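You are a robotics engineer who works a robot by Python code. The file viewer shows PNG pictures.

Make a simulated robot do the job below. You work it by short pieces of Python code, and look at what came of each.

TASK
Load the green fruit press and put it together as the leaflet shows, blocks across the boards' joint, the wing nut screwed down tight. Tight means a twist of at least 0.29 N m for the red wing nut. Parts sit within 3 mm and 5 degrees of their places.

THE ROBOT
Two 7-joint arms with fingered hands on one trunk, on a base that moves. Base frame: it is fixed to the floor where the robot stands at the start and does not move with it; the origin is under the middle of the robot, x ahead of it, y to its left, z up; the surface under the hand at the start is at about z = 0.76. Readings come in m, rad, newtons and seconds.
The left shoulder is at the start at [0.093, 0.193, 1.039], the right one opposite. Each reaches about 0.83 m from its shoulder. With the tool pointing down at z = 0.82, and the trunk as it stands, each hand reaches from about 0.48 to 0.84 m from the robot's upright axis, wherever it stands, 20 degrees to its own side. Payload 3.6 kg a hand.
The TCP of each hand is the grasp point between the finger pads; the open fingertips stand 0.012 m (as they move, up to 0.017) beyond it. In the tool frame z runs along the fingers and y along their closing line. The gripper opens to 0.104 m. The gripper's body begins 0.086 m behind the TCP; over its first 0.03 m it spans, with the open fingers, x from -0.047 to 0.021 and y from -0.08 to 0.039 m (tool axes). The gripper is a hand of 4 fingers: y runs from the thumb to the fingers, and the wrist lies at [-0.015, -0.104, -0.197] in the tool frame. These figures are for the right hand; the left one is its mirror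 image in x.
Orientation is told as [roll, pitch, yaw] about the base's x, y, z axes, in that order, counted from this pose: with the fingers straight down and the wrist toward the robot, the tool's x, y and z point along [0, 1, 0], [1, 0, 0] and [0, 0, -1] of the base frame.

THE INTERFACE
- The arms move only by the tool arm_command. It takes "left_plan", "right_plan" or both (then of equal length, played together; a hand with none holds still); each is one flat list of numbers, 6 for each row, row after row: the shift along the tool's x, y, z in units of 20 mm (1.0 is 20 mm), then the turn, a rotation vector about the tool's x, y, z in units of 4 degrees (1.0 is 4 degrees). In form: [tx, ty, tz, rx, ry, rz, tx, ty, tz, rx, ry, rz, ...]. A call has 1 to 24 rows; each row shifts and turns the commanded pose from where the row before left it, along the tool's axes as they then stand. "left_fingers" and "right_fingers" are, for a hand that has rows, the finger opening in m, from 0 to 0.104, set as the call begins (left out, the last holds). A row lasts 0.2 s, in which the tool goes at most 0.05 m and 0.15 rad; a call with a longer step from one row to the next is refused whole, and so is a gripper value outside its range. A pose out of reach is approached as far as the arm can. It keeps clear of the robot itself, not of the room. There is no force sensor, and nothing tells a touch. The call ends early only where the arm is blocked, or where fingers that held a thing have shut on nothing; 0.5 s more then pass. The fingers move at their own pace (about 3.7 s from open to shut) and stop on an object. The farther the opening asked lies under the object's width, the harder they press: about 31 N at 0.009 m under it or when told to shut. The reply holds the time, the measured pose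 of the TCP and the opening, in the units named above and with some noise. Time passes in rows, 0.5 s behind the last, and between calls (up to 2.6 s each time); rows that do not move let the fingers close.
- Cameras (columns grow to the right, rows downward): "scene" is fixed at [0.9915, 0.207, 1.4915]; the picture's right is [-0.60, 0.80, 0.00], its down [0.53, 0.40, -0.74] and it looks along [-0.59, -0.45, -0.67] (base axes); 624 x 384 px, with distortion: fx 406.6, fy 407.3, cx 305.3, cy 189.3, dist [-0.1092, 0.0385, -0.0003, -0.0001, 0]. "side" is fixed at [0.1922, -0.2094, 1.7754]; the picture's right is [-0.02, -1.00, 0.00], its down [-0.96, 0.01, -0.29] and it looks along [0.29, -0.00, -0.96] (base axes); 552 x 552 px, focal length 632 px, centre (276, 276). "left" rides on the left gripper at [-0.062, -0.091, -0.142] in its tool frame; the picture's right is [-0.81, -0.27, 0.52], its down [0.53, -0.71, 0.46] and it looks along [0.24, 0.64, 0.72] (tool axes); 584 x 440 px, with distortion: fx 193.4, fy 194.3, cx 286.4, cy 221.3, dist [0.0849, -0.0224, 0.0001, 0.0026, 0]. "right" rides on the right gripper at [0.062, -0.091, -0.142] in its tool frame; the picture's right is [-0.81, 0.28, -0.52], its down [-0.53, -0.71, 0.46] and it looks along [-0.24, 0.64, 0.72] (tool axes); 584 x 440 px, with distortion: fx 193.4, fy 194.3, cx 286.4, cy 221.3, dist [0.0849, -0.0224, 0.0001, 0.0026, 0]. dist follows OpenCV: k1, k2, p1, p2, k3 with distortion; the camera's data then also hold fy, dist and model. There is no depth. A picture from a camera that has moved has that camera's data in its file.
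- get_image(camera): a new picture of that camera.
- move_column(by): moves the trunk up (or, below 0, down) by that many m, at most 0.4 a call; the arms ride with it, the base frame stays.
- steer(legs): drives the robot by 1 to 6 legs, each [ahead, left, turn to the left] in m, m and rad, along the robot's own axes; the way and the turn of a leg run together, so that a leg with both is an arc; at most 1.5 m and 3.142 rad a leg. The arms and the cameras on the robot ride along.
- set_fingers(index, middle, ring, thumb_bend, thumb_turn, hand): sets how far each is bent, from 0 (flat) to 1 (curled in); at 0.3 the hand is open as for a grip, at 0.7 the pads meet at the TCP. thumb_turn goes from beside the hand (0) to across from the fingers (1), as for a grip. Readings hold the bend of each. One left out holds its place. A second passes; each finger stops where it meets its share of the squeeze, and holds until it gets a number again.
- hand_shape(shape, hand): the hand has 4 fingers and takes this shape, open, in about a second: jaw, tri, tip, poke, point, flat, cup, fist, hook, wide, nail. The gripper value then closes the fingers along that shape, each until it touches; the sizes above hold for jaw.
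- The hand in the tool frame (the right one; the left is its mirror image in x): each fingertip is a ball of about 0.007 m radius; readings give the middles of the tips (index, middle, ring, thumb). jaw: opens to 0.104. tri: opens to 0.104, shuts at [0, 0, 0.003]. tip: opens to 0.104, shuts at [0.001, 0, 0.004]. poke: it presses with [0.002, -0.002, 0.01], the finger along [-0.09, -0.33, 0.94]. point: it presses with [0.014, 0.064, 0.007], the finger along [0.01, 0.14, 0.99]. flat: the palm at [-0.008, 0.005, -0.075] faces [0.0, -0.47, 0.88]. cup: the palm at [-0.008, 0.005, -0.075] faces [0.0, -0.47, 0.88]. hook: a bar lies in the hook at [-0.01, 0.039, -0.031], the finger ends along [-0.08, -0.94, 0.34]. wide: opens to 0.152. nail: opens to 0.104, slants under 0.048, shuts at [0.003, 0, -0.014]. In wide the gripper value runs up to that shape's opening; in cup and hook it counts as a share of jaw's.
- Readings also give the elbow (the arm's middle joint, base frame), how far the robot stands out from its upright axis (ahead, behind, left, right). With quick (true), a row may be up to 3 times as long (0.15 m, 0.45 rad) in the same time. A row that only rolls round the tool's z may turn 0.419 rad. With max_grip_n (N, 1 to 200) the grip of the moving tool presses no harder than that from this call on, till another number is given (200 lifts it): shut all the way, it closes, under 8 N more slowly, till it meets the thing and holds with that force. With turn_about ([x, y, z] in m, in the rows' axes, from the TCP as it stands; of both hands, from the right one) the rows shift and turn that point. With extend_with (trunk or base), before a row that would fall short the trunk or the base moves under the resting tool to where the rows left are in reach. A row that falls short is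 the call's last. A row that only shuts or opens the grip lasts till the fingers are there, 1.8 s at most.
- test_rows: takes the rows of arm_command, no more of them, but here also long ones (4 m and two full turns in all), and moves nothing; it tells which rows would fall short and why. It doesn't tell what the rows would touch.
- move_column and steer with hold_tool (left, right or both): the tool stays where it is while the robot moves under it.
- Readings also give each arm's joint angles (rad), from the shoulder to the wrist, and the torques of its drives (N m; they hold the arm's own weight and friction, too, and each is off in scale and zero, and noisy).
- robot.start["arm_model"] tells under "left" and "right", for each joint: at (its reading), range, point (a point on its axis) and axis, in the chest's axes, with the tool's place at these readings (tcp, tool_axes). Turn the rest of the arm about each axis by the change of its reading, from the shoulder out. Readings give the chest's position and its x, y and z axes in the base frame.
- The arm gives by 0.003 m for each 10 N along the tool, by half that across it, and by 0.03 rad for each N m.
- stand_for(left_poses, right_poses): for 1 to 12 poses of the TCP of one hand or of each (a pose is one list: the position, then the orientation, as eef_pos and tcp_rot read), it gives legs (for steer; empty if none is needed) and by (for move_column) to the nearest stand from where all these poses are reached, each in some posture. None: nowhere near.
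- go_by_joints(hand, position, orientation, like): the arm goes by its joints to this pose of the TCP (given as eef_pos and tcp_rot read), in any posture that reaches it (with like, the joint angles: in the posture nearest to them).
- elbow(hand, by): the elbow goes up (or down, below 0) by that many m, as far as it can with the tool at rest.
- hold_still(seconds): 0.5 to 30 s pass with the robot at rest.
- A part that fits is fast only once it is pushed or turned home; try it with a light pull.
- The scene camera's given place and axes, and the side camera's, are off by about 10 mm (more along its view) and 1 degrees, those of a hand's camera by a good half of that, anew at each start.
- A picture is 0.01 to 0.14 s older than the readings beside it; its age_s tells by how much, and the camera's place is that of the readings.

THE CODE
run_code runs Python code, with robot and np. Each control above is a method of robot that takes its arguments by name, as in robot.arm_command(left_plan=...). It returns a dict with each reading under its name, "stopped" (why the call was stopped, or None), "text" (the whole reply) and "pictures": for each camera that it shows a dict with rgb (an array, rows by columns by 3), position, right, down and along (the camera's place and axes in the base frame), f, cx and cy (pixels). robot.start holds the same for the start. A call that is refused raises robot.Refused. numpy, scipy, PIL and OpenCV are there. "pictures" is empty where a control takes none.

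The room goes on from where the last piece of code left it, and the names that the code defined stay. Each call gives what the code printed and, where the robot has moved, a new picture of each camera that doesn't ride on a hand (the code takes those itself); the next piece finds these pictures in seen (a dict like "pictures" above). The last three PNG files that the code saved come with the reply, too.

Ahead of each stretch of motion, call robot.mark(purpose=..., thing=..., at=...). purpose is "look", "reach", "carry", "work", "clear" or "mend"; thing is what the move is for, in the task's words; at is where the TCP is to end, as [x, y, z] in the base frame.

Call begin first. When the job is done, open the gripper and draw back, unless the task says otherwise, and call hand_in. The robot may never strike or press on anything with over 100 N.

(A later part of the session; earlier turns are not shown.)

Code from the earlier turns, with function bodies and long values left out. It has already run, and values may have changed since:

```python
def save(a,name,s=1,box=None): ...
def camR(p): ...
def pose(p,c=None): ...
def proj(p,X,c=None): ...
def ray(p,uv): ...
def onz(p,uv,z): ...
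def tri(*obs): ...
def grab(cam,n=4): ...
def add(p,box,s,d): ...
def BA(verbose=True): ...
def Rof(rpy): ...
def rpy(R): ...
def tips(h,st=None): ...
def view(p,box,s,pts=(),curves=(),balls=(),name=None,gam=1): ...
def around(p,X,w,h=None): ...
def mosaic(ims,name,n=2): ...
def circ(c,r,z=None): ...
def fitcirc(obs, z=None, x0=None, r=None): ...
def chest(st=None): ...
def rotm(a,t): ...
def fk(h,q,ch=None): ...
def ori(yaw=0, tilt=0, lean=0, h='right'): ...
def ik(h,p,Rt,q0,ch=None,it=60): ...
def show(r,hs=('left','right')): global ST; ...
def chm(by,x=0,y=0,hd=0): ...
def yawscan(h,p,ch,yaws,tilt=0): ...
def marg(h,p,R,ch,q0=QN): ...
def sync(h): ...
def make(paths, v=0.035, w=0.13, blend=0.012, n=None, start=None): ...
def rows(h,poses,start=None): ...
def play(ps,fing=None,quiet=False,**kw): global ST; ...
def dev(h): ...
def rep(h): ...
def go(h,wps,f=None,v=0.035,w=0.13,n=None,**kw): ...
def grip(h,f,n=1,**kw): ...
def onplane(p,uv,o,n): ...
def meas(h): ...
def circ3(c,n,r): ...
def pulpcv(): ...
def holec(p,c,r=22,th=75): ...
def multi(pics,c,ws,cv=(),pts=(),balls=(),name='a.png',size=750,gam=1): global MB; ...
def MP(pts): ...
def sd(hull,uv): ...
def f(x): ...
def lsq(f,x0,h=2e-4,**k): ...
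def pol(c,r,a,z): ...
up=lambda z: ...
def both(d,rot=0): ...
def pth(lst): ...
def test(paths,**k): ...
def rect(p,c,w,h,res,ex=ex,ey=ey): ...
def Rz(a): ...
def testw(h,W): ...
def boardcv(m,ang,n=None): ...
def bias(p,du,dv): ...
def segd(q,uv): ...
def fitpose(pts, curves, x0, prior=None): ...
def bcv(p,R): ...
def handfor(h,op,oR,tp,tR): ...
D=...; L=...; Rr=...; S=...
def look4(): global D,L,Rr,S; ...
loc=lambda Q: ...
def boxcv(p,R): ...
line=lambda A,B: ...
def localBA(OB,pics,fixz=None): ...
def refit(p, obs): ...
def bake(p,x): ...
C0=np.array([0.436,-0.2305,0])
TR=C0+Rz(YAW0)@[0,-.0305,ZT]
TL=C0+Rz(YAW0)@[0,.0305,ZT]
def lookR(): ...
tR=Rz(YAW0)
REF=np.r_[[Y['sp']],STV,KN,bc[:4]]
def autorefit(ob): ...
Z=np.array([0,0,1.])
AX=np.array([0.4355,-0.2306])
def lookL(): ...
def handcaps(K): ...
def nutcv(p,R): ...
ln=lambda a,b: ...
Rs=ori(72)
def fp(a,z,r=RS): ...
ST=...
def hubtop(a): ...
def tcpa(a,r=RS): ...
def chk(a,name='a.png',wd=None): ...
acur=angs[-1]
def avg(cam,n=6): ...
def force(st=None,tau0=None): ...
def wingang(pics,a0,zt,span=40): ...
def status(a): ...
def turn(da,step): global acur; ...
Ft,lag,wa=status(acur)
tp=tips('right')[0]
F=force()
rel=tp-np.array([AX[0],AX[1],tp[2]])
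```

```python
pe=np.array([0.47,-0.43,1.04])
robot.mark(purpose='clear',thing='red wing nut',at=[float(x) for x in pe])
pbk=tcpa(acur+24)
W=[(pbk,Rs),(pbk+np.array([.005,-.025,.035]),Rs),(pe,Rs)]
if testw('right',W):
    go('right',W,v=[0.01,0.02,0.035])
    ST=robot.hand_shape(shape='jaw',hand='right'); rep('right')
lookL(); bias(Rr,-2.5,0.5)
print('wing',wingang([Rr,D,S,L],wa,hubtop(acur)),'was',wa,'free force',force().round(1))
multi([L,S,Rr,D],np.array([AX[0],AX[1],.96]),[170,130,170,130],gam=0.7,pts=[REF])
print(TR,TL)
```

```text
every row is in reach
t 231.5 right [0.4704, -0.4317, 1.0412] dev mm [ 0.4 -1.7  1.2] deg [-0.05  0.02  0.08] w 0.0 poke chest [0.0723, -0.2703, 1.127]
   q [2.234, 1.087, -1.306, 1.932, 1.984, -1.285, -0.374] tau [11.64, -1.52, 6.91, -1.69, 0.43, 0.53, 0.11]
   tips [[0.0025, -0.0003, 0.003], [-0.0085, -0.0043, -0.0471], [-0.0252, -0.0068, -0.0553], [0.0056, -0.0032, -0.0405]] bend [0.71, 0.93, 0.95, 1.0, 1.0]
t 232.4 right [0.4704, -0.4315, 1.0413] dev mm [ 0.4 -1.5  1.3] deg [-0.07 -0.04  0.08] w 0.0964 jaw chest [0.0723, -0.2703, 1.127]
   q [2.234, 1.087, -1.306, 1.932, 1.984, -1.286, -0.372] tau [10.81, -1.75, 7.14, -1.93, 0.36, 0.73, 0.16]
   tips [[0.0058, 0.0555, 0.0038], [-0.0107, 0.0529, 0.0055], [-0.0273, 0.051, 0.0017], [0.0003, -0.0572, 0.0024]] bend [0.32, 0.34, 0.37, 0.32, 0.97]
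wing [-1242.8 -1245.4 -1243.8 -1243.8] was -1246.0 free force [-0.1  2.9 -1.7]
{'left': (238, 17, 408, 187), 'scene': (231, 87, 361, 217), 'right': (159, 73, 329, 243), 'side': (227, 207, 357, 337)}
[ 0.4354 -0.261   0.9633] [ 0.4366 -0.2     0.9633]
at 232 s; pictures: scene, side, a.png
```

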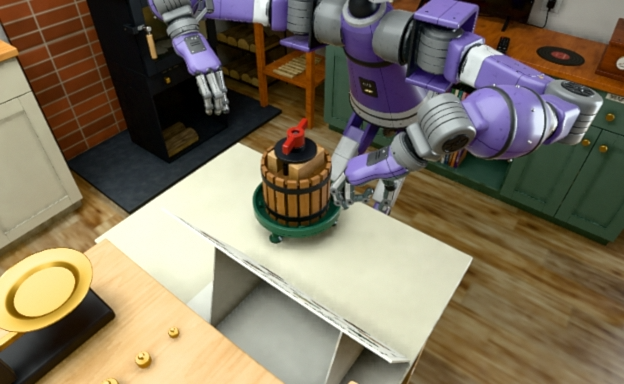

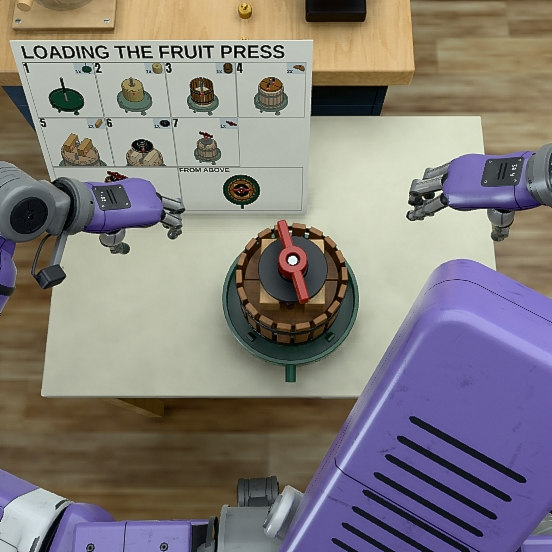

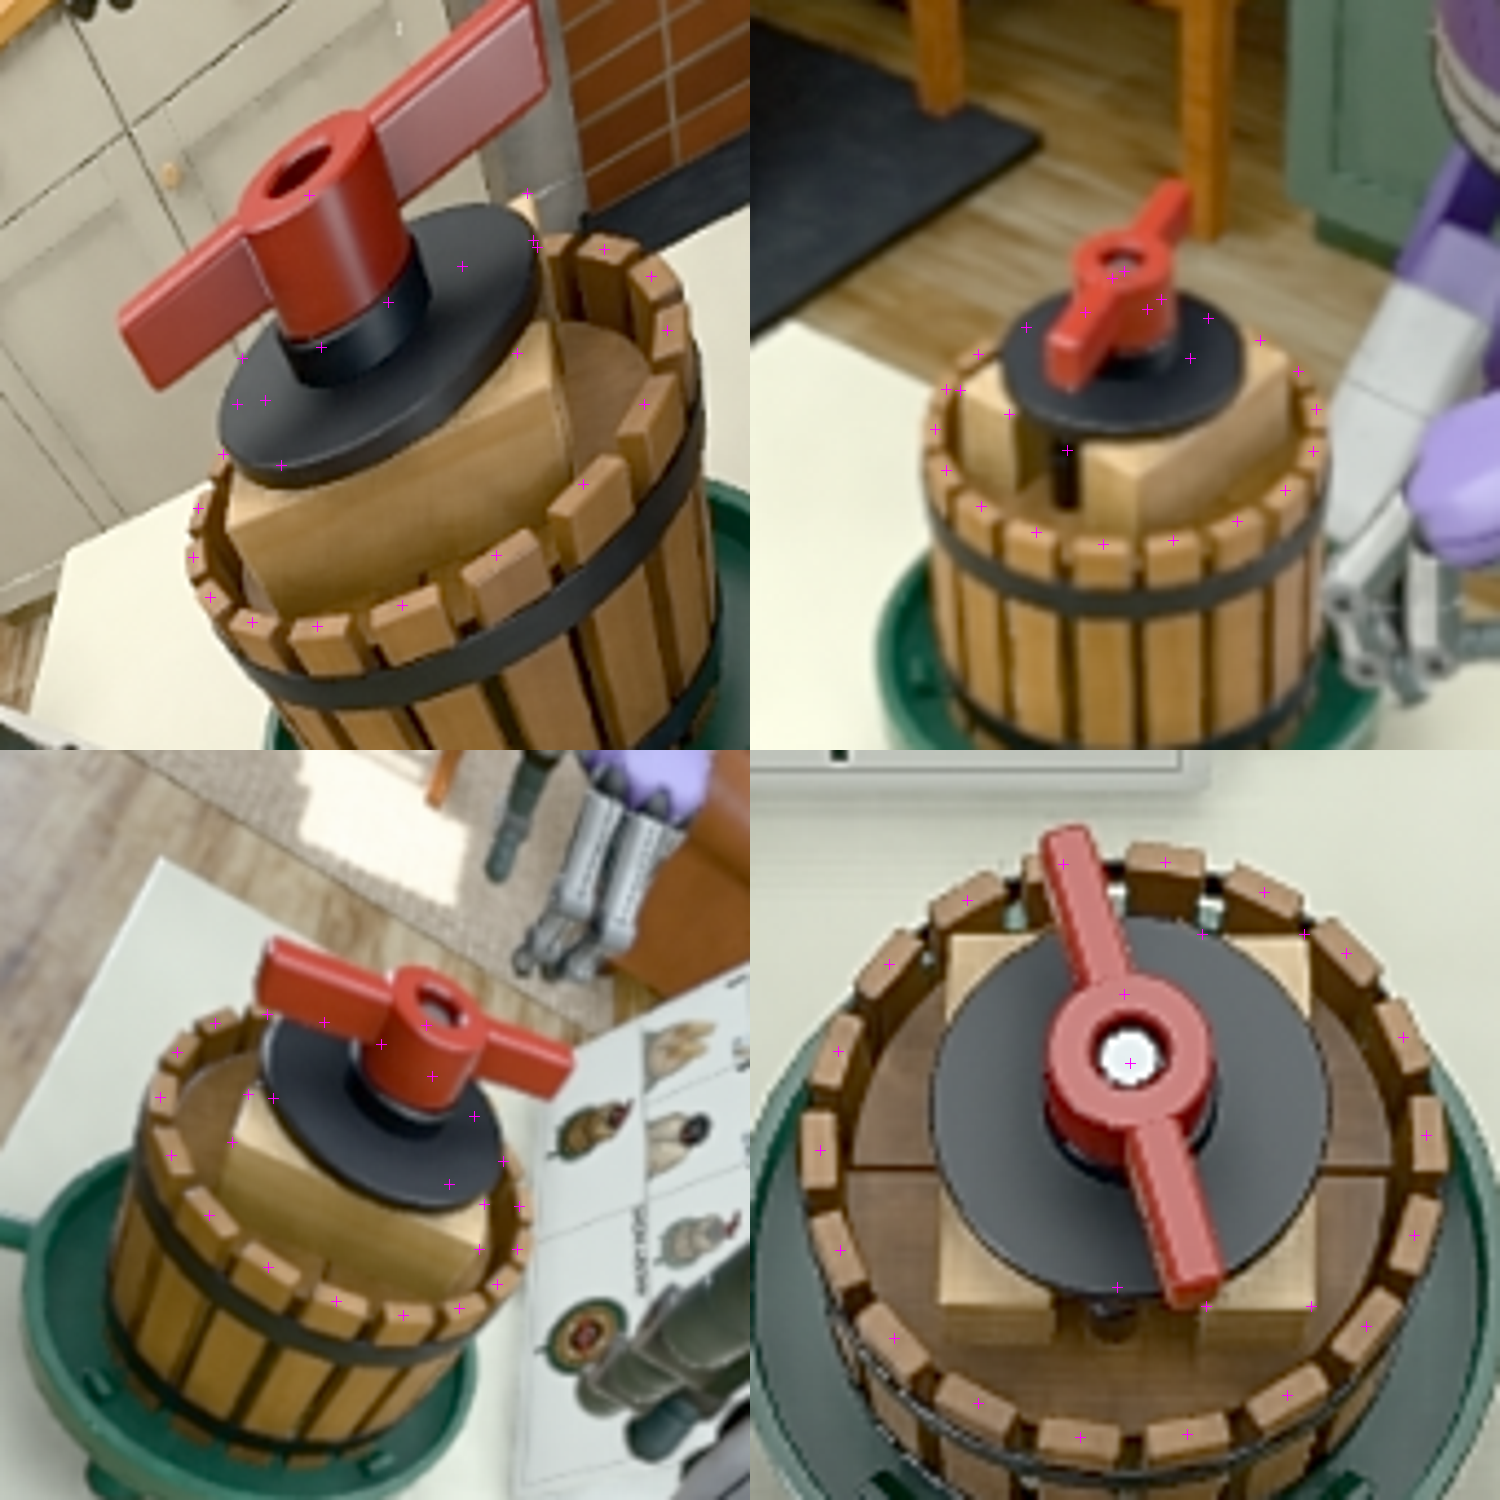

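```python
lookL()
cc=np.array([AX[0],AX[1],.988])
blk=lambda T:T+np.array([[.044,.012,0],[.044,-.012,0],[-.044,-.012,0],[-.044,.012,0],[.044,.012,0]])@tR.T
mosaic([view(L,around(L,cc,60),12.5,gam=.5),view(Rr,around(Rr,cc,60),12.5,gam=.5),
        view(D,around(D,cc-up(.02),100),7.5,gam=.7,curves=[blk(TR),blk(TL),circ3(np.array([C0[0],C0[1],.972]),Z,.0458)]),
        view(D,(212,158,272,218),12.5,gam=.8)],'a.png')
```

```text
at 232 s; pictures: a.png
```

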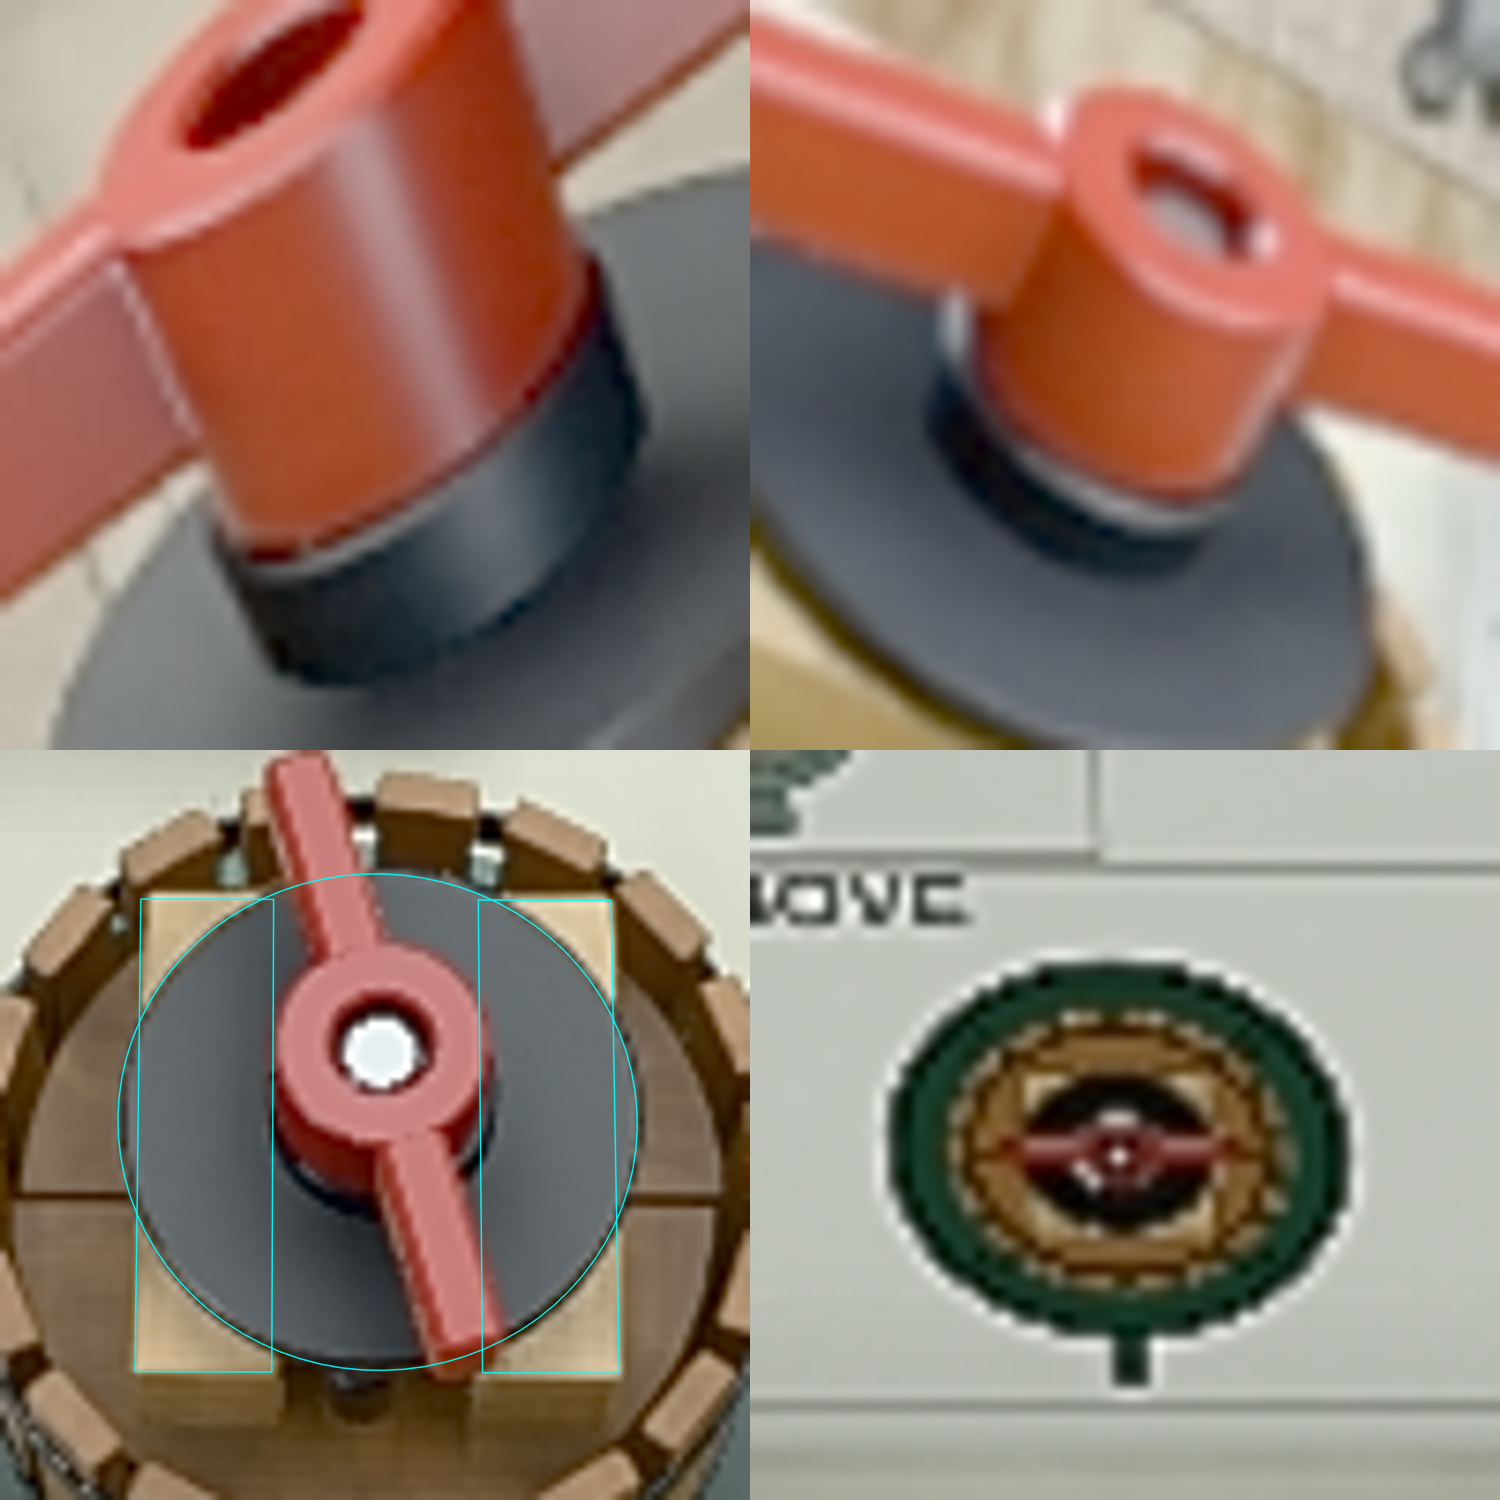

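Request:
hand_in()

```text
Handed in.
```

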